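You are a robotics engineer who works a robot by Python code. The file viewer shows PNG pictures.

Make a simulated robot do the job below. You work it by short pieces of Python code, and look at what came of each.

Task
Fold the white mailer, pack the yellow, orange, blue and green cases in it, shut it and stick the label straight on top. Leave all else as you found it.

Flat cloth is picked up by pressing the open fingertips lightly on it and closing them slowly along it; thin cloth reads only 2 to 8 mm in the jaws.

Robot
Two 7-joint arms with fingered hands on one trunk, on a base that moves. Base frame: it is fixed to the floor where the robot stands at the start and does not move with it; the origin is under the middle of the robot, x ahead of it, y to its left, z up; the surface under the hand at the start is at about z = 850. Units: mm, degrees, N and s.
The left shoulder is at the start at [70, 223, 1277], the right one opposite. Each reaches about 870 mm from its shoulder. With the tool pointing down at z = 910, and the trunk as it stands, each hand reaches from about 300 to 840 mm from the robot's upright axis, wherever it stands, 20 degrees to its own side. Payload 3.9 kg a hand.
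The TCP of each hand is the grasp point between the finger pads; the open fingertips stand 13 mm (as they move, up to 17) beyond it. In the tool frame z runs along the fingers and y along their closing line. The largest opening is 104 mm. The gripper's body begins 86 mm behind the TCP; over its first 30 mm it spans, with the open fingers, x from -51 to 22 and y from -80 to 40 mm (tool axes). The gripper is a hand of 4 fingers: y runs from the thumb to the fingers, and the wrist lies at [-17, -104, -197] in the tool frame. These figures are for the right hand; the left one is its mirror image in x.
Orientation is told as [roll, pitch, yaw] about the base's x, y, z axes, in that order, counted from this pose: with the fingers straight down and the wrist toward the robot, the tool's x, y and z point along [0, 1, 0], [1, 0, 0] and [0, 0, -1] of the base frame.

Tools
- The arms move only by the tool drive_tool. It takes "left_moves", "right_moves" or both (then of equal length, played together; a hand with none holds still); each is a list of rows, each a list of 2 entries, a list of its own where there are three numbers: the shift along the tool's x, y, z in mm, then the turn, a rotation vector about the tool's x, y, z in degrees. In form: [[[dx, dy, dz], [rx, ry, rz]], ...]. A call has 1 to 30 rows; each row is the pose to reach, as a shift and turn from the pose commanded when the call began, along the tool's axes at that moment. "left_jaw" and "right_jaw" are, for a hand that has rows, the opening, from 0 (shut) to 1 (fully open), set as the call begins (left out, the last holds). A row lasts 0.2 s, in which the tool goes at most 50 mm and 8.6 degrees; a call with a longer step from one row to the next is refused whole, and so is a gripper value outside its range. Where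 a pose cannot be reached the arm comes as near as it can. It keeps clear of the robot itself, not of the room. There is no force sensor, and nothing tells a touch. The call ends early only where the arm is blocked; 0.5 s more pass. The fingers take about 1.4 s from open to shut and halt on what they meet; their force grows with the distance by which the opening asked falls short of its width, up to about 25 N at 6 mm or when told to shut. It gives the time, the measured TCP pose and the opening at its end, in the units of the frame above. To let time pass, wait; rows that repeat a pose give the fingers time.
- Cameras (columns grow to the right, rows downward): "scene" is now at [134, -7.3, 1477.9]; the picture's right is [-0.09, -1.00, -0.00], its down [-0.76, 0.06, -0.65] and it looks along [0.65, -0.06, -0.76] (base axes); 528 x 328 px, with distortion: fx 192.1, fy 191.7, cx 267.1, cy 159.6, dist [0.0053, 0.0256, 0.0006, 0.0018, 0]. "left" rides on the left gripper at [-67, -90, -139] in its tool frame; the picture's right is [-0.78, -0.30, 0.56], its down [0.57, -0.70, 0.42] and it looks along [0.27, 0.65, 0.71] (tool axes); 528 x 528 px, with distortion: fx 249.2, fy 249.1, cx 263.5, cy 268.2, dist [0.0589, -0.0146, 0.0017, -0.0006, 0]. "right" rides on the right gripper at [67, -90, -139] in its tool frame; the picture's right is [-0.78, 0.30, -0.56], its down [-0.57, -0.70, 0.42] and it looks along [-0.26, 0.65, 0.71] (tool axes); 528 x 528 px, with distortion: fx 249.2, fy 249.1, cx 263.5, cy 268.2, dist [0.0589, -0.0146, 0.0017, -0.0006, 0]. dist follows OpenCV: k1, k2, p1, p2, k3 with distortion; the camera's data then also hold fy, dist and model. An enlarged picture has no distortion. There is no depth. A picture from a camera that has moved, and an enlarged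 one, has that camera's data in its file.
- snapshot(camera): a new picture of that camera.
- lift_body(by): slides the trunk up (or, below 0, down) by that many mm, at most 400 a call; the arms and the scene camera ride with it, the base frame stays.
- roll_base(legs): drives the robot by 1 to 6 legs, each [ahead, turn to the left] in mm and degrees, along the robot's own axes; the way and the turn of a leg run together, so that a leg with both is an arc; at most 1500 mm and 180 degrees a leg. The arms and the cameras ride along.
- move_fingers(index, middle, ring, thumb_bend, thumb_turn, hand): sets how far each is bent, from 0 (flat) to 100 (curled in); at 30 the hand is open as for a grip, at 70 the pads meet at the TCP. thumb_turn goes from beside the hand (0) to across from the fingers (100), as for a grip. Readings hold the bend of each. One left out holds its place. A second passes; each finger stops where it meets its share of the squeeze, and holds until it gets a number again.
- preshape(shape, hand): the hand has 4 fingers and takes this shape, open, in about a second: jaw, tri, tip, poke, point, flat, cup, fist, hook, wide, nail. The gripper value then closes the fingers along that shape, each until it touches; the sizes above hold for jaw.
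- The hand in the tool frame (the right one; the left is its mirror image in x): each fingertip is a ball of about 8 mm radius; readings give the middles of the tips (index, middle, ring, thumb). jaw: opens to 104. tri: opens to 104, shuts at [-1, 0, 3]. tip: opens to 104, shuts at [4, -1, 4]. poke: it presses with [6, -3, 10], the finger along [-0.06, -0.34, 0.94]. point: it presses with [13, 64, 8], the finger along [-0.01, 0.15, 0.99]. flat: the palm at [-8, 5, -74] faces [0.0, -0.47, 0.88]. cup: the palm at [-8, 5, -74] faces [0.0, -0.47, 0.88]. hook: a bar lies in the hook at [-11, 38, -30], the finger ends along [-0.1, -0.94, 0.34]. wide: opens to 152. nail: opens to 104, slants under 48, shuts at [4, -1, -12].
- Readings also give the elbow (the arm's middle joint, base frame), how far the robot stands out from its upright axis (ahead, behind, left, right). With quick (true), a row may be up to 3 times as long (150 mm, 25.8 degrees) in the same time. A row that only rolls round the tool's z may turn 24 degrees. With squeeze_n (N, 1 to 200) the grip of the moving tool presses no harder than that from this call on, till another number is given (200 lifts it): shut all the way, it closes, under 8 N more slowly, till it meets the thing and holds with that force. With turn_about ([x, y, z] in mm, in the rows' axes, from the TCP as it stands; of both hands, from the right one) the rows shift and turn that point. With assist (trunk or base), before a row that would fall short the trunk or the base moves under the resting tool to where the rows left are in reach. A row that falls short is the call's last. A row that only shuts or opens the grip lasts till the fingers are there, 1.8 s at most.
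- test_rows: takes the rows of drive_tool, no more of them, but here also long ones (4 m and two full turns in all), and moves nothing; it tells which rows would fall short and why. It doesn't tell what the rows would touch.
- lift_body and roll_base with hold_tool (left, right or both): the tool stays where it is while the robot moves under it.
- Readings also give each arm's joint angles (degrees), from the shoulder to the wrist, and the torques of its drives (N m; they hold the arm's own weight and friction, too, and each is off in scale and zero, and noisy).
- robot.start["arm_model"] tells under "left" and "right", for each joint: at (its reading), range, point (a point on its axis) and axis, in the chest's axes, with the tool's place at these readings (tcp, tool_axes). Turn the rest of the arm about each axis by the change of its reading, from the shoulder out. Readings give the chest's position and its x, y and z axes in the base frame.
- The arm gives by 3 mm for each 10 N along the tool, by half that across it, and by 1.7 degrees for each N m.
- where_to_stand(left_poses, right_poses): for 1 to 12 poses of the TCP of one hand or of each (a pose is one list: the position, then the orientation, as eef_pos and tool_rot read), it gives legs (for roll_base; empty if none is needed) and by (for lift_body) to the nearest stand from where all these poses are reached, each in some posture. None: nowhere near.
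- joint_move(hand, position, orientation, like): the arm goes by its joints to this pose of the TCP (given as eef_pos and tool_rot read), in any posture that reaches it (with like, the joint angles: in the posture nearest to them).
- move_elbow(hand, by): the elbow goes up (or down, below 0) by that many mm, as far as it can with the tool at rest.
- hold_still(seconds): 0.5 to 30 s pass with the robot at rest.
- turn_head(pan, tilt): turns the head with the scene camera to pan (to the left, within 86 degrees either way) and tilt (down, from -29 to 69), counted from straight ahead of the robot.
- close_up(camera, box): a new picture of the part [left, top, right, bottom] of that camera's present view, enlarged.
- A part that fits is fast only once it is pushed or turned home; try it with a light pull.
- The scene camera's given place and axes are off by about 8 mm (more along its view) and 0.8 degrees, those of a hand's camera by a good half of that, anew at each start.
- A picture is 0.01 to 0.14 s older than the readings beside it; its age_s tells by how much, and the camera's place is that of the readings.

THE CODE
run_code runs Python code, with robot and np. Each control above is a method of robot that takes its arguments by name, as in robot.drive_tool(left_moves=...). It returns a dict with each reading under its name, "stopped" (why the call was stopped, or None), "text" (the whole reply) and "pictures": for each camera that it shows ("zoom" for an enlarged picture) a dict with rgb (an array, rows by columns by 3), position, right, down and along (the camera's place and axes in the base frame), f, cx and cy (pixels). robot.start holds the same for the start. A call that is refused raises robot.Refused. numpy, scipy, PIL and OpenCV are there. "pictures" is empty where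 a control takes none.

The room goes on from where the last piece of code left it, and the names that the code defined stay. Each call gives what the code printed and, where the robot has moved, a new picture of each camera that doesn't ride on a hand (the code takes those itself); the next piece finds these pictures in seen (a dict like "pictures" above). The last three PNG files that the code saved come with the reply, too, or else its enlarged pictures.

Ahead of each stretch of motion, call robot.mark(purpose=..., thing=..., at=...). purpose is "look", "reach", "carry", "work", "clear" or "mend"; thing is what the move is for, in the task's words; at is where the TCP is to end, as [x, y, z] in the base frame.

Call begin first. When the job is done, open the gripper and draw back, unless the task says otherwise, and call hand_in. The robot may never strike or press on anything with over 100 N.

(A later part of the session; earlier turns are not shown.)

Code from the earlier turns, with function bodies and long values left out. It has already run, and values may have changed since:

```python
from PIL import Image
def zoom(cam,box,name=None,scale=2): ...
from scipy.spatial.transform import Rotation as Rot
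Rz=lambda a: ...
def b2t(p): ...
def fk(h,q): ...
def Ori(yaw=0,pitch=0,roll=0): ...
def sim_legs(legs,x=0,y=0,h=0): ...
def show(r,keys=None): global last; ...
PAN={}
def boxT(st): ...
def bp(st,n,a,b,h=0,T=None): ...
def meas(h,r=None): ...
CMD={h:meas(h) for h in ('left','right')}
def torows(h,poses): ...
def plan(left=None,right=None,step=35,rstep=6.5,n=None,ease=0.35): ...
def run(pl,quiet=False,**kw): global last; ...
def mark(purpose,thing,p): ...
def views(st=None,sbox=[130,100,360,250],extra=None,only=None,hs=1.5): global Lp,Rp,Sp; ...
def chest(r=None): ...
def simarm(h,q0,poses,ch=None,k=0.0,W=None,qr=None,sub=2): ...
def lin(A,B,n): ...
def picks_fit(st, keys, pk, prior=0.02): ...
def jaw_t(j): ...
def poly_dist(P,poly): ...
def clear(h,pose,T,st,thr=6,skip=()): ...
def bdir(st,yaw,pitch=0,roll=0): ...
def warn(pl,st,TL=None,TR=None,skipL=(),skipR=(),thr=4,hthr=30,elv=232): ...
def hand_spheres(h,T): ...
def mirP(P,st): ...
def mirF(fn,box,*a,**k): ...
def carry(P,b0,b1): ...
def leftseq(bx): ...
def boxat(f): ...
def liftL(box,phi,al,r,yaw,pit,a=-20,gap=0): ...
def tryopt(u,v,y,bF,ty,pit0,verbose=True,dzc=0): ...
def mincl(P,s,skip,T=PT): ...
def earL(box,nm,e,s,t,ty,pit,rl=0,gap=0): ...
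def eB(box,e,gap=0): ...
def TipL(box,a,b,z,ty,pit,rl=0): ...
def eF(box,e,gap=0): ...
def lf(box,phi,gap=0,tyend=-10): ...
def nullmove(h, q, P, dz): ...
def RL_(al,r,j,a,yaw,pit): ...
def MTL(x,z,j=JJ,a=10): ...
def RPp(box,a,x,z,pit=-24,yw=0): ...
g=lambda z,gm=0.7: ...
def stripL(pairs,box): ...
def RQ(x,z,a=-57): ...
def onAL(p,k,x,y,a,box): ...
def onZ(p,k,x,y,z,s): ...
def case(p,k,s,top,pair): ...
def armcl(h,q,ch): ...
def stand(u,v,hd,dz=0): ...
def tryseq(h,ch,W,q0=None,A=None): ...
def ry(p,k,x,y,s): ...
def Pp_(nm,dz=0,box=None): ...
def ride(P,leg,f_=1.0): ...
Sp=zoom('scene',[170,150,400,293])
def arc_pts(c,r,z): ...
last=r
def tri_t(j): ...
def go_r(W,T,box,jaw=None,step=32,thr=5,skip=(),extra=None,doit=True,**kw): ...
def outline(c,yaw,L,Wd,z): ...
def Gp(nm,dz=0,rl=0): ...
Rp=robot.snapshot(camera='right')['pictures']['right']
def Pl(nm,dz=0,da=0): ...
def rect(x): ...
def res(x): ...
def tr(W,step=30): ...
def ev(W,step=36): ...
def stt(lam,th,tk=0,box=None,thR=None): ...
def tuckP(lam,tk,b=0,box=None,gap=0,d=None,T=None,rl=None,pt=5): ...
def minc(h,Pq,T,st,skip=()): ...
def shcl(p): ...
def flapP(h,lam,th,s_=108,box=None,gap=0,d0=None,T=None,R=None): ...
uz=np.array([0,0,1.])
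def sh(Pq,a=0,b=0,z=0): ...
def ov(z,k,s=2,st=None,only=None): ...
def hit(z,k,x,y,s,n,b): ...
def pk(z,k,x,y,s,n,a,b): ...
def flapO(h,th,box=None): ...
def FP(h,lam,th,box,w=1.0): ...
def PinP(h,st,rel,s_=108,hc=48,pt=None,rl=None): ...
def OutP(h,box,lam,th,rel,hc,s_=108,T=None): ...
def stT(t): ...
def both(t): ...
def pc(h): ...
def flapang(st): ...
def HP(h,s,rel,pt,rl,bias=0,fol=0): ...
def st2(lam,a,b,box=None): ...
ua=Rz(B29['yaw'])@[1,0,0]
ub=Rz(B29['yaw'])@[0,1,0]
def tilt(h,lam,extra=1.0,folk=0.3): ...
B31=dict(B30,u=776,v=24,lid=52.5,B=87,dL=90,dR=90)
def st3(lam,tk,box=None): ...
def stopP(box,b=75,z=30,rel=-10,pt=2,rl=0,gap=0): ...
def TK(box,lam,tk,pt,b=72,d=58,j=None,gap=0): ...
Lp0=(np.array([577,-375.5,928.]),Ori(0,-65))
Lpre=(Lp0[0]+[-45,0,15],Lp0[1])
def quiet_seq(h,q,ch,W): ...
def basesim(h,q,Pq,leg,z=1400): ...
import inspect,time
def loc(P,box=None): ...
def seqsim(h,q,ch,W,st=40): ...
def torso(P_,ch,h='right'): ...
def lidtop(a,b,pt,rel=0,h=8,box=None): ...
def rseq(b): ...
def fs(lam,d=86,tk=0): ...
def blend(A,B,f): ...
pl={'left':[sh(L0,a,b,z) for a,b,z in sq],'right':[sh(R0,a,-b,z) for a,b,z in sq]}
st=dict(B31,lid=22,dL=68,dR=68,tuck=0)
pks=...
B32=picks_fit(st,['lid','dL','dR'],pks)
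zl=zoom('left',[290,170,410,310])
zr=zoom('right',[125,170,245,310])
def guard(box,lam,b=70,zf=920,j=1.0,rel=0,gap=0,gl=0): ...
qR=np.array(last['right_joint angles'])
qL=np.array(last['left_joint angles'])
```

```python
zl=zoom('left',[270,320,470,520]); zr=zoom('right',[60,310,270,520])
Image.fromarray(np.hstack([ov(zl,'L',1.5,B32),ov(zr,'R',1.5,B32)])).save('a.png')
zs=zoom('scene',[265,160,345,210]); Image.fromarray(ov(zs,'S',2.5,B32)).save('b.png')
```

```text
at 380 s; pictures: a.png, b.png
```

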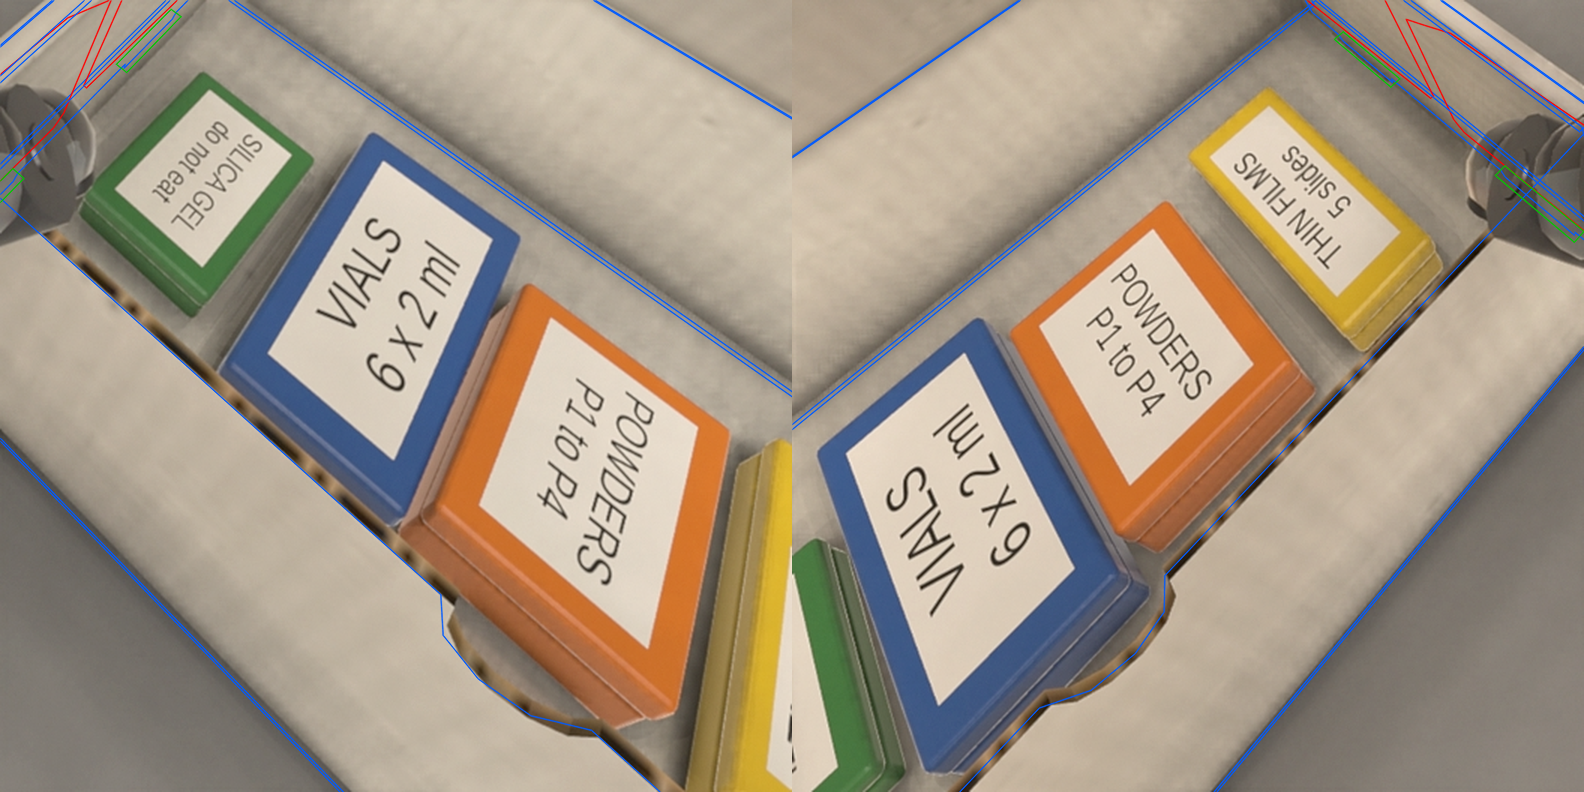

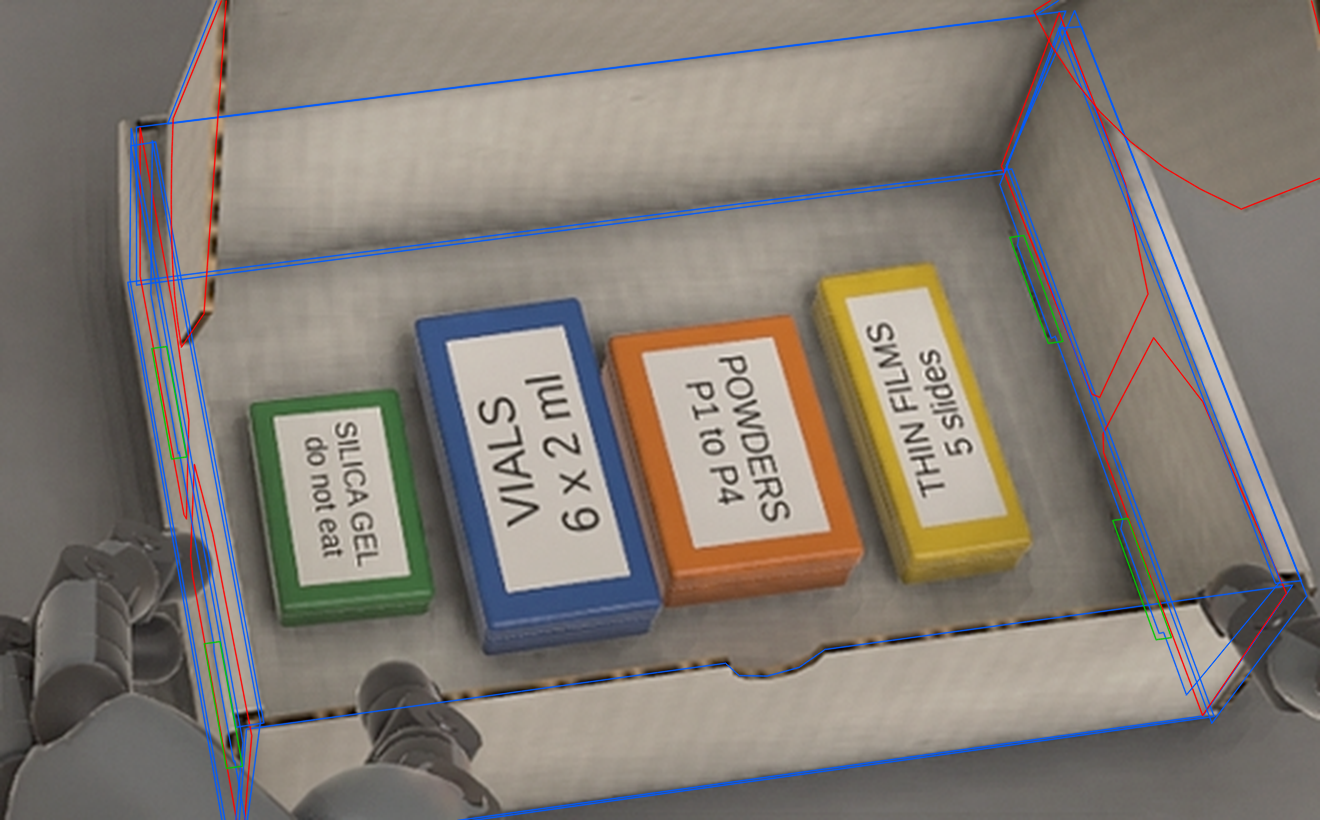

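```python
print(loc(onZ(zs,'S',283,626,856,2.5)).round(),loc(onZ(zs,'S',487,654,856,2.5)).round(),loc(onZ(zs,'S',1015,568,856,2.5)).round())
G58,_=guard(B31,58,b=62)
def rollsim(h,q,Pq,leg,dz):
    out=[]
    for f in np.linspace(0,1,9)[1:]:
        x=sim_legs([[leg[0]*f,leg[1]*f]],273.1,-52.6,25.5); ch=(np.array([x[0],x[1],1401]),Rz(x[2])); o=simarm(h,q,[Pq],ch,k=0.01,sub=2); q=o[-1][0]; out.append(o[-1])
    for f in np.linspace(0,1,5)[1:]:
        ch=(np.array([x[0],x[1],1401+dz*f]),Rz(x[2])); o=simarm(h,q,[Pq],ch,k=0.01,sub=2); q=o[-1][0]; out.append(o[-1])
    return q,ch,out
def bpos(a,b,z,box=None):
    box=box or B31; return np.array([box['u'],box['v'],0.])+a*ua+b*ub+z*uz
for Lw,via in [((bpos(40,205,990),bdir(B31,10,22,0)),(bpos(-70,170,990),bdir(B31,40,5,-30))),((bpos(55,205,985),bdir(B31,0,36,0)),(bpos(-70,170,990),bdir(B31,40,5,-30)))]:
    pl=plan(left=[via,Lw],step=40,rstep=7.5)
    o=simarm('left',qL,pl['left'],k=0.01,sub=1)
    print([x[1].round().astype(int).tolist() for x in o][::2]); print(o[-1][0].round(),max(x[2] for x in o).round())
    warn(pl,B32,jaw_t(1),tri_t(.35),thr=12,elv=300)
    q,ch,out=rollsim('left',o[-1][0],Lw,[-140,-23],-100); print([(x[0].round().astype(int).tolist(),x[1].round().astype(int).tolist(),round(x[2])) for x in out[3::4]])
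    print(seqsim('left',q,ch,[G58]))
q,ch,out=rollsim('right',qR,CMD['right'],[-140,-23],-100); print([(x[0].round().astype(int).tolist(),x[1].round().astype(int).tolist(),round(x[2])) for x in out[1::2]])
```

```text
[-25. 101. 856.] [-40.  51. 856.] [-36. -88. 856.]
[[226, 203, 1111], [207, 230, 1117], [199, 255, 1123], [216, 278, 1128], [253, 297, 1135], [298, 311, 1146], [339, 317, 1161]]
[ 24.  23. -46. 103.  20. -96.  71.] 0.0
left q [ 24.  23. -46. 103.  20. -96.  71.] el [ 339.  317. 1161.] max v 317 err 0 rows 13
[([23, 29, -36, 97, 23, -93, 70], [333, 304, 1173], 0), ([22, 35, -26, 91, 27, -90, 68], [328, 291, 1186], 0), ([26, 37, -20, 101, 31, -104, 68], [346, 300, 1105], 0)]
[(array([ 51.49448168,  21.22745205, -30.03417503,  59.53484712,  41.57059694, -96.69222759,  57.70743292]), array([ 454.48403091,  201.24922276, 1157.22019747]), np.float64(0.00026598519160394657))]
[[226, 204, 1111], [207, 231, 1117], [199, 255, 1123], [212, 280, 1130], [244, 303, 1137], [289, 319, 1149], [338, 327, 1166], [383, 325, 1186]]
[ 34.  22. -44.  90.  38. -96.  58.] 0.0
left q [ 34.  22. -44.  90.  38. -96.  58.] el [ 383.  325. 1186.] max v 327 err 0 rows 15
[([33, 29, -35, 83, 42, -94, 55], [379, 306, 1201], 0), ([33, 36, -27, 74, 45, -91, 52], [377, 286, 1217], 0), ([36, 39, -22, 85, 48, -104, 55], [384, 302, 1138], 0)]
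[(array([ 52.07038023,  22.89137324, -32.78651597,  60.10413241,  44.54817516, -95.82696817,  58.92145351]), array([ 455.3505094 ,  207.53555482, 1161.36852144]), np.float64(4.283355596371985e-05))]
[([-20, 41, -33, 110, -43, -39, 144], [371, -444, 1182], 0), ([-7, 37, -38, 103, -35, -39, 136], [354, -435, 1159], 0), ([4, 32, -43, 94, -30, -38, 130], [337, -421, 1147], 0), ([15, 25, -46, 84, -25, -35, 126], [320, -401, 1145], 0), ([16, 29, -46, 94, -17, -42, 120], [326, -417, 1104], 0), ([17, 31, -44, 102, -11, -49, 116], [335, -427, 1062], 0)]
at 380 s; pictures: none, as the robot has not moved
```

```python
Lw2=(bpos(55,205,985),bdir(B31,0,36,0))
def dcl(el):  # elbow clearance to door frame, door, lever, wall
    def bx(c,h): return np.linalg.norm(np.maximum(np.abs(el-c)-h,0))
    return round(min(bx(np.array([264,415,1000.]),np.array([30,50,1000.])),bx(np.array([0,431,1000.]),np.array([260,50,1000.])),bx(np.array([108,350,1005.]),np.array([64,31,12.])),465-el[1])-62)
for L1 in [(bpos(-80,150,990),bdir(B31,35,0,-30)),(bpos(-75,165,990),bdir(B31,30,10,-25)),(bpos(-80,140,985),bdir(B31,40,0,-40)),(bpos(-80,160,985),bdir(B31,35,10,-40))]:
    pl=plan(left=[L1],step=40,rstep=7.5)
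    o=simarm('left',qL,pl['left'],k=0.01,sub=1)
    print(o[-1][0].round(),o[-1][1].round(),dcl(o[-1][1]),clear('left',L1,jaw_t(1),B32,12))
    q,ch,out=rollsim('left',o[-1][0],L1,[-140,-23],-100); print('  ',[(x[0].round().astype(int).tolist(),x[1].round().astype(int).tolist(),round(x[2]),dcl(x[1])) for x in out[3::4]])
    o=simarm('left',q,lin(L1,Lw2,10)+lin(Lw2,G58,5),ch,k=0.01,sub=1); print('  ',[dcl(x[1]) for x in o],o[9][0].round(),o[9][1].round(),o[-1][0].round(),o[-1][1].round())
```

```text
[ -2.  22. -68. 114. -39. -84. 124.] [ 208.  254. 1122.] 52 {}
   [([-2, 24, -56, 113, -34, -83, 125], [205, 252, 1127], 0, 55), ([-2, 26, -43, 111, -29, -82, 125], [202, 249, 1132], 0, 58), ([1, 24, -39, 124, -26, -96, 114], [223, 241, 1030], 0, 32)]
   [32, 36, 44, 39, 34, 30, 31, 37, 48, 64, 84, 104, 126, 149, 173] [  35.   33.  -15.   83.   40. -107.   51.] [ 386.  279. 1121.] [ 51.  19. -26.  59.  37. -98.  56.] [ 453.  192. 1152.]
[ -2.  25. -61. 121. -22. -83. 113.] [ 205.  269. 1127.] 38 {}
   [([-2, 27, -48, 119, -16, -82, 113], [202, 267, 1133], 0, 41), ([-3, 29, -36, 116, -11, -81, 114], [200, 265, 1139], 0, 44), ([2, 27, -31, 129, -7, -98, 107], [228, 261, 1038], 0, 21)]
   [27, 32, 28, 23, 20, 19, 23, 31, 42, 58, 78, 99, 121, 145, 170] [  35.   35.  -18.   84.   43. -106.   52.] [ 386.  288. 1127.] [ 51.  20. -29.  59.  40. -97.  57.] [ 454.  198. 1155.]
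[ -2.  23. -71. 109. -47. -80. 140.] [ 203.  255. 1123.] 52 {}
   [([-2, 25, -59, 109, -42, -79, 140], [201, 253, 1127], 0, 54), ([-3, 27, -47, 107, -36, -78, 141], [199, 252, 1133], 0, 57), ([-1, 25, -43, 122, -33, -90, 128], [211, 245, 1031], 0, 22)]
   [18, 19, 26, 22, 16, 10, 10, 18, 33, 53, 74, 95, 118, 141, 167] [  35.   37.  -20.   84.   46. -105.   53.] [ 385.  295. 1132.] [ 52.  21. -30.  60.  42. -97.  58.] [ 455.  202. 1158.]
[ -4.  31. -66. 119. -34. -71. 136.] [ 179.  288. 1139.] 31 {}
   [([-5, 33, -54, 117, -28, -70, 137], [179, 288, 1145], 0, 31), ([-7, 35, -42, 115, -23, -70, 139], [179, 289, 1152], 0, 30), ([-4, 35, -37, 130, -16, -84, 129], [192, 289, 1052], 0, -12)]
   [-6, -5, -15, -21, -26, -29, -23, -6, 15, 39, 61, 83, 107, 131, 158] [  37.   44.  -27.   85.   54. -101.   58.] [ 384.  318. 1155.] [ 53.  26. -38.  61.  50. -94.  61.] [ 457.  218. 1169.]
at 380 s; pictures: none, as the robot has not moved
```

```python
bR=65
P1=[(22,0,-35),(35,8,-47),(48,14,-60),(58,18,-68)]; P2=[(58,40,-78),(58,62,-82)]; P3=[(59,85,-66,49),(61,109,-54,44),(69,105,-50,43)]
pin=TK(B31,22,0,-35,b=bR); tdir=lambda lam: -np.sin(np.radians(lam))*ua+np.cos(np.radians(lam))*uz
pre=(pin[0]+45*tdir(26),pin[1])
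via=(bpos(-95,-10,1130),bdir(B31,-25,-25,18))
W=[via,pre]+[TK(B31,l,t,p,b=bR) for l,t,p in P1+P2]+[TK(B31,l,t,p,b=bR,d=d,j=0) for l,t,p,d in P3]+[Lpre,Lp0,lidtop(-48,0,-70)]
for dz in (0,-60,-100):
    q,ch,out=rollsim('right',qR,CMD['right'],[-140,-23],dz); o=seqsim('right',q,ch,W); print(dz)
    for i in (1,2,5,7,8,9,10,11,13): print('   ',i,o[i][0].round().astype(int).tolist(),o[i][1].round().astype(int).tolist(),round(o[i][2]),torso(W[i],ch))
print(loc(pre[0]).round(),loc(pre[0]+pre[1]@[-17,-104,-197]).round())
```

```text
0
    1 [46, 28, -67, 102, -12, -48, 72] [450, -377, 1229] 0 [431.  14.]
    2 [43, 23, -67, 92, -18, -42, 74] [442, -358, 1214] 0 [448.  24.]
    5 [19, 26, -64, 76, -116, -48, 151] [337, -395, 1149] 0 [333. -45.]
    7 [25, 11, -69, 43, -127, -73, 168] [359, -317, 1145] 0 [349. -35.]
    8 [24, 19, -68, 59, -118, -52, 158] [354, -358, 1147] 0 [346. -37.]
    9 [23, 20, -65, 65, -109, -37, 148] [353, -364, 1148] 0 [361. -28.]
    10 [22, 20, -66, 65, -106, -35, 146] [350, -364, 1147] 0 [358. -30.]
    11 [-11, 56, -59, 81, -105, -80, 161] [195, -533, 1221] 0 [ 158. -313.]
    13 [35, 8, -73, 26, -121, -64, 172] [399, -291, 1169] 5 [420. -70.]
-60
    1 [51, 30, -64, 108, -3, -54, 68] [470, -378, 1197] 0 [431.  14.]
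    2 [49, 26, -65, 99, -8, -49, 70] [462, -363, 1180] 0 [448.  24.]
    5 [18, 29, -61, 88, -110, -42, 141] [332, -414, 1095] 0 [333. -45.]
    7 [24, 20, -68, 63, -123, -65, 159] [359, -364, 1091] 0 [349. -35.]
    8 [22, 25, -66, 75, -112, -46, 148] [350, -389, 1094] 0 [346. -37.]
    9 [20, 24, -61, 79, -99, -32, 134] [343, -385, 1089] 0 [361. -28.]
    10 [19, 23, -61, 78, -96, -29, 130] [336, -385, 1086] 0 [358. -30.]
    11 [-16, 65, -54, 95, -102, -77, 156] [182, -559, 1202] 0 [ 158. -313.]
    13 [33, 21, -69, 52, -117, -54, 168] [396, -358, 1113] 0 [420. -70.]
-100
    1 [55, 31, -62, 110, 2, -58, 66] [482, -377, 1176] 0 [431.  14.]
    2 [53, 27, -64, 103, -3, -52, 67] [475, -364, 1158] 0 [448.  24.]
    5 [17, 31, -59, 95, -104, -38, 134] [329, -422, 1058] 0 [333. -45.]
    7 [24, 25, -67, 73, -120, -60, 154] [359, -385, 1057] 0 [349. -35.]
    8 [21, 28, -64, 83, -107, -42, 142] [347, -403, 1058] 0 [346. -37.]
    9 [18, 24, -58, 86, -91, -28, 123] [334, -391, 1047] 0 [361. -28.]
    10 [17, 24, -58, 86, -87, -27, 118] [325, -390, 1043] 0 [358. -30.]
    11 [-21, 70, -48, 104, -100, -75, 153] [172, -571, 1189] 0 [ 158. -313.]
    13 [31, 25, -66, 64, -115, -49, 162] [392, -383, 1077] 0 [420. -70.]
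[ -18.   66. 1172.] [-217.   49. 1273.]
at 380 s; pictures: none, as the robot has not moved
```

```python
res=[]
for a,b,z,rel,pt,rl in [(-75,150,990,30,5,-15),(-75,150,1010,35,5,-20),(-70,155,1000,40,10,-15),(-60,175,1000,40,10,-10),(-50,180,1010,35,15,0),(-80,150,1020,35,0,-30),(-40,190,1000,40,15,0)]:
    L1=(bpos(a,b,z),bdir(B31,rel,pt,rl)); pl=plan(left=[L1],step=40,rstep=7.5)
    o=simarm('left',qL,pl['left'],k=0.01,sub=1); q,ch,out=rollsim('left',o[-1][0],L1,[-140,-23],-100)
    o2=simarm('left',q,lin(L1,Lw2,8)+lin(Lw2,G58,3),ch,k=0.01,sub=1); A=o+out+o2; Q=np.array([x[0] for x in A])
    print((a,b,z,rel,pt,rl),min(dcl(x[1]) for x in o),min(dcl(x[1]) for x in out),min(dcl(x[1]) for x in o2),'q4',Q[:,3].max().round(),'q6',Q[:,5].min().round(),'err',round(max(x[2] for x in A)),clear('left',L1,jaw_t(1),B32,15))
```

```text
(-75, 150, 990, 30, 5, -15) 72 74 70 q4 120.0 q6 -110.0 err 0 {}
(-75, 150, 1010, 35, 5, -20) 78 77 73 q4 122.0 q6 -110.0 err 0 {}
(-70, 155, 1000, 40, 10, -15) 94 99 85 q4 118.0 q6 -113.0 err 0 {}
(-60, 175, 1000, 40, 10, -10) 92 95 88 q4 117.0 q6 -115.0 err 5 {}
(-50, 180, 1010, 35, 15, 0) 94 97 109 q4 112.0 q6 -115.0 err 32 {}
(-80, 150, 1020, 35, 0, -30) 55 42 42 q4 127.0 q6 -108.0 err 0 {}
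(-40, 190, 1000, 40, 15, 0) 94 96 106 q4 110.0 q6 -115.0 err 29 {}
at 380 s; pictures: none, as the robot has not moved
```

```python
L1=(bpos(-75,152,1000),bdir(B31,32,3,-18)); pl=plan(left=[L1],step=40,rstep=7.5)
print(robot.test_rows(left_moves=torows('left',pl['left']))['text'][:200])
if warn(pl,B32,jaw_t(1),tri_t(.35),thr=12,elv=260)==0:
    mark('reach','back wall and lid of the white mailer',L1[0])
    run(pl,left_jaw=1.0)
```

```text
every row is in reach
left fingertips at the last pose, as now bent (base frame): [[659.0, -72.0, 997.0], [645.0, -59.0, 991.0], [629.0, -45.0, 988.0], [617.0, -105.0, 998.0]]
left q [  0.  16. -64. 115. -30. -94. 107.] el [ 233.  232. 1115.] max v 232 err 0 rows 7
t=382.2 stopped=None
 left: p=[629.9 110.3 999.1] rpy=[-18.1   2.9  65.2] w=93.8 jaw bend=[32.0, 30.0, 30.0, 36.0, 98.0] q=[  3  17 -65 115 -28 -95 110] el=[ 242.  246. 1116.]
 right: p=[ 766.6 -122.9  972.4] rpy=[ 47.4  -1.9 -31. ] w=36.9 tri bend=[55.0, 56.0, 95.0, 56.0, 100.0] q=[-34  44 -27 114 -52 -37 154] el=[ 387. -444. 1214.]
 base=[273.1 -52.6] hd=25.5 chest z=1400.9
 dev left [-0.1  0.2 -0.9] [ 0.  -0.1 -0. ]
at 382 s; pictures: scene
```

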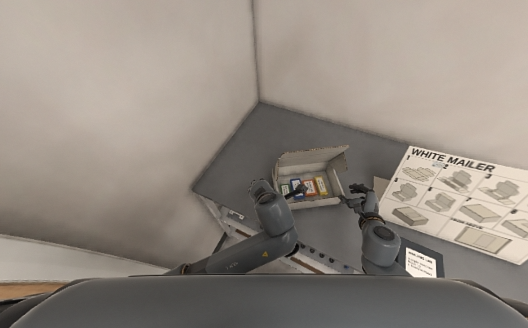

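```python
mark('reach','tuck flap of the white mailer',pre[0])
r=robot.roll_base(legs=[[-140,-23]],hold_tool='both'); show(r); print(r['text'][:200])
for h in ('left','right'): print(h,(meas(h)[0]-CMD[h][0]).round(1))
print(dcl(b2t(last['left_elbow'])))
```

```text
t=387.3 stopped=None
 left: p=[629.9 110.8 998. ] rpy=[-18.1   3.   65.2] w=93.8 jaw bend=[32.0, 30.0, 30.0, 36.0, 98.0] q=[  3  24 -40 112 -17 -93 111] el=[ 233.  244. 1130.]
 right: p=[ 766.9 -122.1  972.4] rpy=[ 47.3  -2.1 -31.4] w=36.9 tri bend=[55.0, 56.0, 95.0, 56.0, 100.0] q=[ 16  28 -49  84 -25 -36 130] el=[ 325. -412. 1149.]
 base=[138.3 -82.1] hd=2.4 chest z=1400.6
time: 387.3
left_eef_pos: [634.2, -82.6, 998.0]
left_tool_rot: [-18.1, 3.0, 47.8]
left_gripper_width: 93.8
left_shape: jaw
left_bend: [32.0, 30.0, 30.0, 36.0, 98.0]
left_fingertips: [[-11.4, 58.6, 2.0
left [-0.1  0.7 -2. ]
right [-1.3 -0.2  0.2]
59
at 388 s; pictures: scene
```

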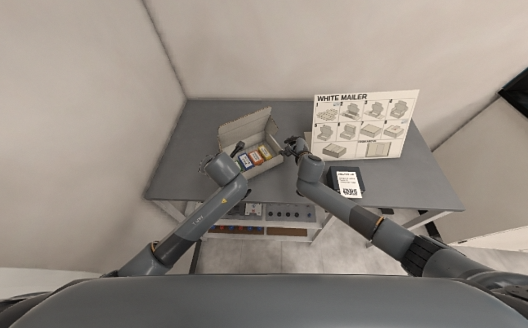

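```python
r=robot.lift_body(by=-100,hold_tool='both'); show(r)
for h in ('left','right'): print(h,(meas(h)[0]-CMD[h][0]).round(1),np.degrees(Rot.from_matrix(meas(h)[1]@CMD[h][1].T).as_rotvec()).round(1))
print(dcl(b2t(last['left_elbow'])))
views(B32,sbox=[170,70,340,190])
```

```text
t=391.6 stopped=None
 left: p=[ 630.1  109.  1000.5] rpy=[-18.1   3.   65.2] w=93.8 jaw bend=[32.0, 30.0, 30.0, 36.0, 98.0] q=[   9   23  -36  123  -14 -108  104] el=[ 267.  239. 1040.]
 right: p=[ 767.1 -122.9  972.9] rpy=[ 47.5  -2.  -31.2] w=36.9 tri bend=[55.0, 56.0, 95.0, 56.0, 100.0] q=[ 20  35 -48 102 -11 -49 121] el=[ 345. -442. 1077.]
 base=[138.3 -82.1] hd=2.4 chest z=1302.5
left [ 0.1 -1.1  0.5] [-0.  -0.1 -0. ]
right [-1.1 -1.1  0.7] [-0.1 -0.1  0.1]
64
at 393 s; pictures: scene, a.png, b.png
```

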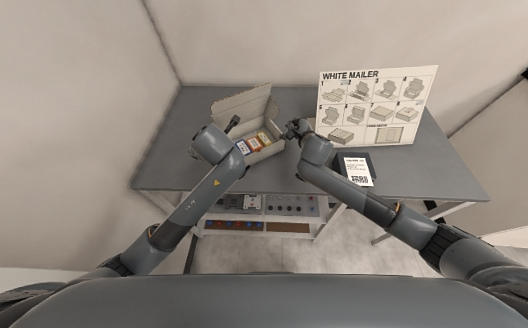

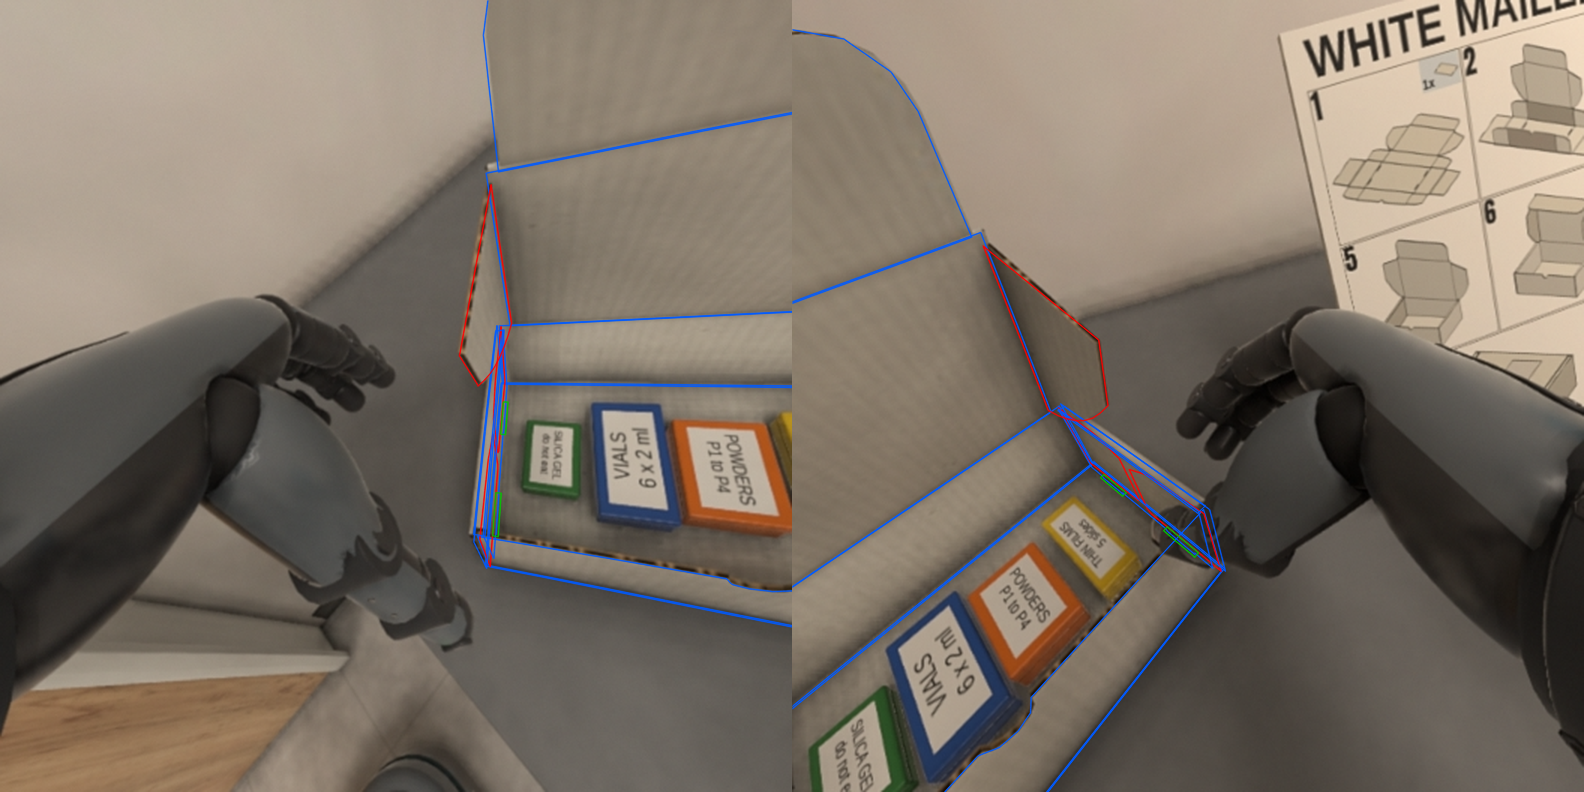

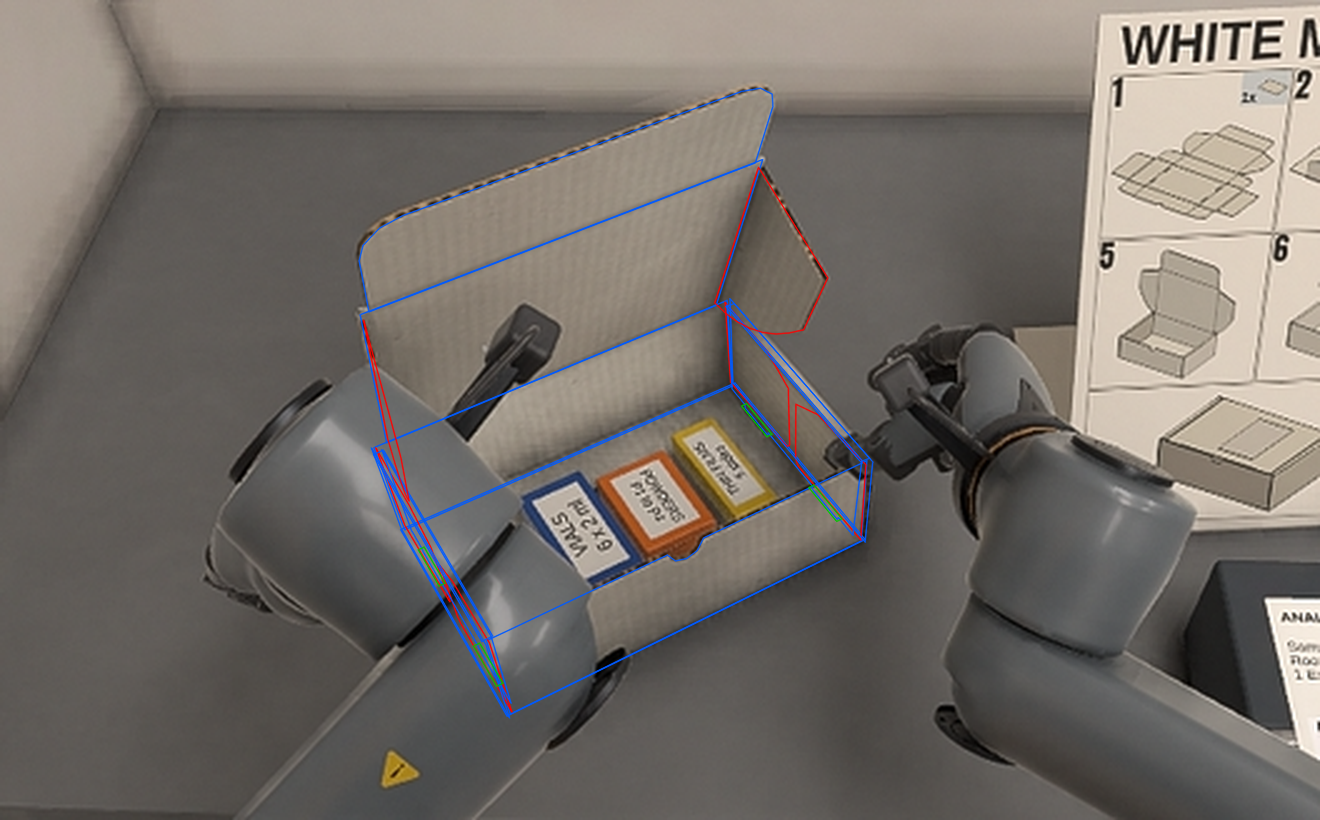

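```python
def armS(h,q,ch):
    c,Rc_=ch; t,Rc,P,A=fk(h,q); J=[c+Rc_@P[i] for i in (1,3,5)]
    S=[(J[0]+(J[1]-J[0])*f_,62) for f_ in np.linspace(0,1,6)]+[(J[1]+(J[2]-J[1])*f_,55-10*min(1,2*f_)) for f_ in np.linspace(0,1,12)]+[(J[2],62)]
    return np.array([s[0] for s in S]),np.array([s[1] for s in S])
def full(pl,st,TL,TR,verbose=True):
    n=len(next(iter(pl.values()))); ch=chest(); O={}
    for h in ('left','right'):
        O[h]=simarm(h,last[h+'_joint angles'],pl.get(h,[CMD[h]]*n),k=0.01,sub=1)
    rows=[]
    for i in range(n):
        s=st[i] if isinstance(st,list) else st; TT=boxT(s); X={}
        for h,T in (('left',TL),('right',TR)):
            P_=pl[h][i] if h in pl else CMD[h]; T=T[i] if isinstance(T,list) else T
            N_,C,Rr_=hand_spheres(h,T); C2,R2=armS(h,O[h][i][0],ch); X[h]=(N_+['arm']*len(R2),np.vstack([P_[0]+C@P_[1].T,C2]),np.r_[Rr_,R2])
        d=np.linalg.norm(X['left'][1][:,None]-X['right'][1][None],axis=2)-X['left'][2][:,None]-X['right'][2][None]; a,b=np.unravel_index(d.argmin(),d.shape)
        row=f"{i:2d} LR {X['left'][0][a]}-{X['right'][0][b]}:{d[a,b]:.0f}"
        for h in X:
            best=(1e9,'')
            for m in ('lid','tuck','dL','dR','oL','oR','sL','sR','B','F'):
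                R,t=TT[m]; dd=poly_dist((X[h][1]-t)@np.linalg.inv(R).T,PAN[m]['poly'])*s['scale']-X[h][2]; k=dd.argmin()
                if dd[k]<best[0]: best=(dd[k],m+':'+X[h][0][k])
            C=X[h][1]; tb=(np.hypot(np.maximum(571-C[:,0],0),np.maximum(C[:,2]-852.8,0))-X[h][2]).min()
            row+=f" | {h[0]} {best[1]}:{best[0]:.0f} tb{tb:.0f} q{O[h][i][0].round().astype(int).tolist()} e{O[h][i][2]:.0f}"
        row+=f" door{dcl(O['left'][i][1])}"; rows.append(row)
    print('\n'.join(rows))
Lw2=(bpos(55,222,988),bdir(B31,3,30,0)); Lv=(bpos(-25,215,1000),bdir(B31,17,15,-12))
via=(bpos(-85,-45,1120),bdir(B31,-28,-22,22))
pl=plan(left=[Lv,Lw2,Lw2],right=[via,pre],step=40,rstep=7.5)
n=len(pl['right']); pL=plan(left=[Lv,Lw2],step=40,rstep=7.5)['left']; pl['left']=pL+[Lw2]*(n-len(pL))
full(pl,B32,jaw_t(1),tri_t(.35))
```

```text
0 LR cam-cam:128 | l dL:idx3:53 tb124 q[8, 25, -31, 125, -8, -106, 98] e0 | r dR:idx3:45 tb122 q[21, 38, -48, 106, -9, -50, 117] e0 door53
 1 LR cam-cam:152 | l dL:idx3:69 tb122 q[7, 27, -24, 125, 0, -104, 91] e0 | r dR:idx3:41 tb145 q[23, 40, -49, 110, -6, -52, 112] e0 door42
 2 LR cam-cam:175 | l dL:th2:76 tb119 q[7, 29, -18, 124, 9, -103, 83] e0 | r dR:idx3:47 tb167 q[25, 43, -49, 113, -4, -54, 107] e0 door31
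 3 LR cam-cam:193 | l tuck:cam:75 tb116 q[9, 30, -13, 121, 17, -104, 76] e0 | r dR:mid3:59 tb189 q[28, 45, -50, 117, -1, -55, 102] e0 door22
 4 LR cam-cam:208 | l tuck:cam:64 tb111 q[13, 32, -11, 115, 24, -105, 70] e0 | r tuck:idx2:70 tb210 q[32, 46, -52, 119, 3, -57, 96] e0 door15
 5 LR cam-idx3:223 | l tuck:cam:54 tb105 q[18, 33, -11, 108, 29, -106, 63] e0 | r tuck:idx2:58 tb229 q[36, 47, -53, 121, 6, -58, 91] e0 door14
 6 LR cam-idx3:201 | l tuck:cam:50 tb99 q[24, 34, -12, 99, 33, -106, 58] e0 | r tuck:idx2:49 tb246 q[41, 47, -54, 121, 9, -59, 85] e0 door24
 7 LR cam-idx3:178 | l tuck:cam:52 tb94 q[29, 34, -14, 91, 35, -106, 54] e0 | r tuck:idx3:41 tb259 q[44, 46, -56, 121, 8, -59, 81] e0 door40
 8 LR cam-idx3:147 | l tuck:cam:52 tb94 q[29, 34, -14, 91, 35, -106, 54] e0 | r tuck:idx3:32 tb271 q[48, 43, -59, 119, 6, -59, 77] e0 door40
 9 LR cam-idx3:115 | l tuck:cam:52 tb94 q[29, 34, -13, 91, 35, -106, 54] e0 | r tuck:mid3:26 tb281 q[51, 40, -61, 117, 5, -58, 74] e0 door41
10 LR cam-idx3:85 | l tuck:cam:52 tb94 q[29, 34, -13, 91, 35, -106, 54] e0 | r tuck:mid3:28 tb284 q[55, 36, -63, 114, 4, -58, 72] e0 door41
11 LR cam-idx3:60 | l tuck:cam:52 tb94 q[29, 34, -13, 91, 35, -106, 54] e0 | r tuck:th3:31 tb286 q[58, 33, -64, 111, 3, -57, 69] e0 door41
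at 393 s; pictures: none, as the robot has not moved
```

```python
qL=np.array(last['left_joint angles']); ch=chest()
Rpath=[pre]+[TK(B31,l,t,p,b=bR) for l,t,p in P1]; Rpath=sum([lin(Rpath[i],Rpath[i+1],2) for i in range(len(Rpath)-1)],[pre])
RS=np.vstack([P_[0]+hand_spheres('right',tri_t(.35))[1]@P_[1].T for P_ in Rpath]); RRad=np.tile(hand_spheres('right',tri_t(.35))[2],len(Rpath))
def lcl(P_,q):
    N_,C,Rr_=hand_spheres('left',jaw_t(1)); C2,R2=armS('left',q,ch); C=np.vstack([P_[0]+C@P_[1].T,C2]); Rr_=np.r_[Rr_,R2]
    return round((np.linalg.norm(C[:,None]-RS[None],axis=2)-Rr_[:,None]-RRad[None]).min())
for a,b,z,rel,pt,rl in [(20,205,990,15,15,0),(30,200,985,10,15,5),(40,205,985,10,20,5),(40,215,980,15,15,0),(60,205,975,10,15,0),(60,200,975,5,15,8),(70,210,975,15,20,0)]:
    Lw=(bpos(a,b,z),bdir(B31,rel,pt,rl)); Lv=blend(CMD['left'],Lw,.5); Lv=(Lv[0]+15*ub,Lv[1]); pL=plan(left=[Lv,Lw],step=40,rstep=7.5)['left']
    o=simarm('left',qL,pL,k=0.01,sub=1); Q=np.array([x[0] for x in o])
    print((a,b,z,rel,pt,rl),'door',min(dcl(x[1]) for x in o),'q6',Q[:,5].min().round(),'vsR',lcl(Lw,o[-1][0]),'box',min(minc('left',P_,jaw_t(1),B32) for P_ in pL),min(minc('left',Lw,jaw_t(1),fs(l,82,10)) for l in (22,35,48,58)))
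```

```text
(20, 205, 990, 15, 15, 0) door 29 q6 -107.0 vsR 14 box (np.float64(14.2), 'tuck:cam') (np.float64(15.2), 'tuck:cam')
(30, 200, 985, 10, 15, 5) door 30 q6 -107.0 vsR 1 box (np.float64(-3.7), 'tuck:cam') (np.float64(-2.9), 'tuck:cam')
(40, 205, 985, 10, 20, 5) door 32 q6 -107.0 vsR 10 box (np.float64(3.9), 'tuck:cam') (np.float64(12.1), 'tuck:cam')
(40, 215, 980, 15, 15, 0) door 24 q6 -106.0 vsR 27 box (np.float64(10.8), 'tuck:cam') (np.float64(15.2), 'tuck:cam')
(60, 205, 975, 10, 15, 0) door 24 q6 -106.0 vsR 20 box (np.float64(6.3), 'tuck:cam') (np.float64(13.8), 'tuck:cam')
(60, 200, 975, 5, 15, 8) door 28 q6 -107.0 vsR 1 box (np.float64(-14.7), 'tuck:cam') (np.float64(-4.7), 'tuck:cam')
(70, 210, 975, 15, 20, 0) door 31 q6 -106.0 vsR 31 box (np.float64(17.4), 'tuck:cam') (np.float64(40.8), 'tuck:cam')
at 393 s; pictures: none, as the robot has not moved
```

```python
rng=np.random.default_rng(0)
def evalL(x):
    Lv=(bpos(*x[:3]),bdir(B31,*x[3:6])); Lw=(bpos(*x[6:9]),bdir(B31,*x[9:12])); pL=plan(left=[Lv,Lw],step=40,rstep=7.5)['left']
    o=simarm('left',qL,pL,k=0.01,sub=1); Q=np.array([y[0] for y in o])
    d=min(dcl(y[1]) for y in o); vs=lcl(Lw,o[-1][0]); bx=min(minc('left',P_,jaw_t(1),B32)[0] for P_ in pL); bx=min(bx,minc('left',Lw,jaw_t(1),fs(35,82,10))[0],minc('left',Lw,jaw_t(1),fs(50,85,15))[0])
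    L=np.linalg.norm(Lv[0]-CMD['left'][0])+np.linalg.norm(Lw[0]-Lv[0])+np.linalg.norm(G58[0]-Lw[0])
    A=sum(np.degrees(Rot.from_matrix(a[1]@b[1].T).magnitude()) for a,b in ((CMD['left'],Lv),(Lv,Lw),(Lw,G58)))
    sc=min(d-12,vs,bx+5,40)-5*max(0,-111-Q[:,5].min())-5*max(y[2] for y in o)-0.05*L-0.2*A
    return sc,(d,vs,bx,Q[:,5].min().round(),round(L),round(A))
x=np.array([-10,205,990,27,10,-10,70,210,975,17,20,0.]); best=evalL(x); sg=np.array([10,6,8,3,3,3]*2); t0=time.time()
while time.time()-t0<40:
    y=x+rng.normal(size=12)*sg*(rng.random(12)<.5); e=evalL(y)
    if e[0]>best[0]: x,best=y,e
print(x.round(),best)
```

```text
[   1.  195. 1003.   26.   22.   -8.    6.  194. 1002.   20.   27.  -10.] (np.float64(16.47501072636306), (52, 40, np.float64(42.0), np.float64(-110.0), 237, 58))
at 393 s; pictures: none, as the robot has not moved
```

```python
Lw2=(bpos(8,197,1002),bdir(B31,22,26,-10))
pR=plan(right=[via,pre],step=40,rstep=7.5)['right']; n=len(pR); pL=plan(left=[Lw2],n=7)['left']
pl={'left':pL+[Lw2]*(n-len(pL)),'right':pR}
full(pl,B32,jaw_t(1),tri_t(.35))
print(robot.test_rows(left_moves=torows('left',pl['left']),right_moves=torows('right',pl['right']))['text'][:300])
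```

```text
0 LR cam-cam:117 | l dL:idx2:42 tb124 q[9, 23, -32, 123, -10, -107, 100] e0 | r dR:idx3:45 tb122 q[21, 38, -48, 106, -9, -50, 117] e0 door64
 1 LR cam-cam:129 | l dL:idx3:48 tb122 q[10, 23, -28, 122, -5, -107, 97] e0 | r dR:idx3:41 tb145 q[23, 40, -49, 110, -6, -52, 112] e0 door62
 2 LR cam-cam:145 | l dL:th2:54 tb119 q[11, 23, -23, 121, 1, -107, 92] e0 | r dR:idx3:47 tb167 q[25, 43, -49, 113, -4, -54, 107] e0 door60
 3 LR cam-cam:164 | l dL:th2:47 tb117 q[13, 23, -18, 118, 7, -107, 88] e0 | r dR:mid3:59 tb189 q[28, 45, -50, 117, -1, -55, 102] e0 door58
 4 LR arm-cam:181 | l dL:th3:44 tb114 q[14, 23, -14, 115, 13, -108, 84] e0 | r tuck:idx2:70 tb210 q[32, 46, -52, 119, 3, -57, 96] e0 door56
 5 LR arm-cam:193 | l dL:th3:43 tb112 q[16, 24, -11, 112, 18, -109, 80] e0 | r tuck:idx2:58 tb229 q[36, 47, -53, 121, 6, -58, 91] e0 door54
 6 LR cam-idx2:189 | l dL:th3:44 tb110 q[18, 24, -9, 109, 21, -110, 78] e0 | r tuck:idx2:49 tb246 q[41, 47, -54, 121, 9, -59, 85] e0 door53
 7 LR cam-idx2:163 | l dL:th3:44 tb110 q[18, 24, -9, 109, 21, -110, 78] e0 | r tuck:idx3:41 tb259 q[44, 46, -56, 121, 8, -59, 81] e0 door54
 8 LR cam-idx2:132 | l dL:th3:44 tb110 q[18, 24, -9, 109, 21, -110, 78] e0 | r tuck:idx3:32 tb271 q[48, 43, -59, 119, 6, -59, 77] e0 door54
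 9 LR cam-idx2:99 | l dL:th3:44 tb110 q[18, 24, -9, 109, 21, -110, 77] e0 | r tuck:mid3:26 tb281 q[51, 40, -61, 117, 5, -58, 74] e0 door55
10 LR cam-idx2:69 | l dL:th3:44 tb110 q[18, 24, -9, 109, 21, -110, 77] e0 | r tuck:mid3:28 tb284 q[55, 36, -63, 114, 4, -58, 72] e0 door55
11 LR cam-idx2:44 | l dL:th3:44 tb110 q[18, 24, -9, 109, 21, -110, 77] e0 | r tuck:th3:31 tb286 q[58, 33, -64, 111, 3, -57, 69] e0 door55
every row is in reach
left fingertips at the last pose, as now bent (base frame): [[751.0, 5.0, 975.0], [736.0, 22.0, 970.0], [720.0, 41.0, 969.0], [658.0, -51.0, 1027.0]]
right fingertips at the last pose, as now bent (base frame): [[732.0, -135.0, 1182.0], [736.0, -154.0, 1183.0], [684.0, -189.0,
at 396 s; pictures: scene
```

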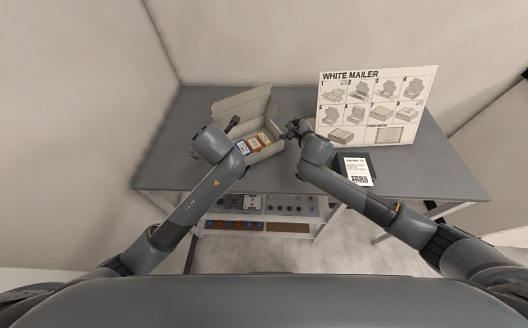

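```python
pR=plan(right=[via,pre],step=40,rstep=7.5,ease=0.2)['right']+lin(pre,pin,3); n=len(pR)
pl={'left':pL+[Lw2]*(n-len(pL)),'right':pR}
print([minc('right',P_,tri_t(.35),B32) for P_ in pR[-4:]])
mark('reach','tuck flap of the white mailer',pin[0])
run(pl)
views(B32,sbox=[170,60,340,180])
```

```text
[(np.float64(30.9), 'tuck:th3'), (np.float64(21.9), 'tuck:th3'), (np.float64(17.2), 'tuck:mid3'), (np.float64(17.1), 'tuck:idx3')]
t=399.8 stopped=None
 left: p=[ 673.6  194.  1001.8] rpy=[-9.7 26.1 55.1] w=93.8 jaw bend=[32.0, 30.0, 30.0, 36.0, 98.0] q=[  18   25   -9  109   22 -110   78] el=[ 319.  253. 1058.]
 right: p=[ 739.4   78.6 1129.4] rpy=[ -0.2 -34.9  33.5] w=36.9 tri bend=[55.0, 56.0, 95.0, 56.0, 100.0] q=[ 58  31 -69 104  -2 -52  74] el=[ 488. -374. 1189.]
 base=[138.3 -82.1] hd=2.4 chest z=1299.7
 dev left [-1.2  0.8 -0.2] [ 0.1  0.3 -0.3]
 dev right [-1.6 -1.2 -1.7] [-0.2 -0.   0.1]
at 401 s; pictures: scene, a.png, b.png
```

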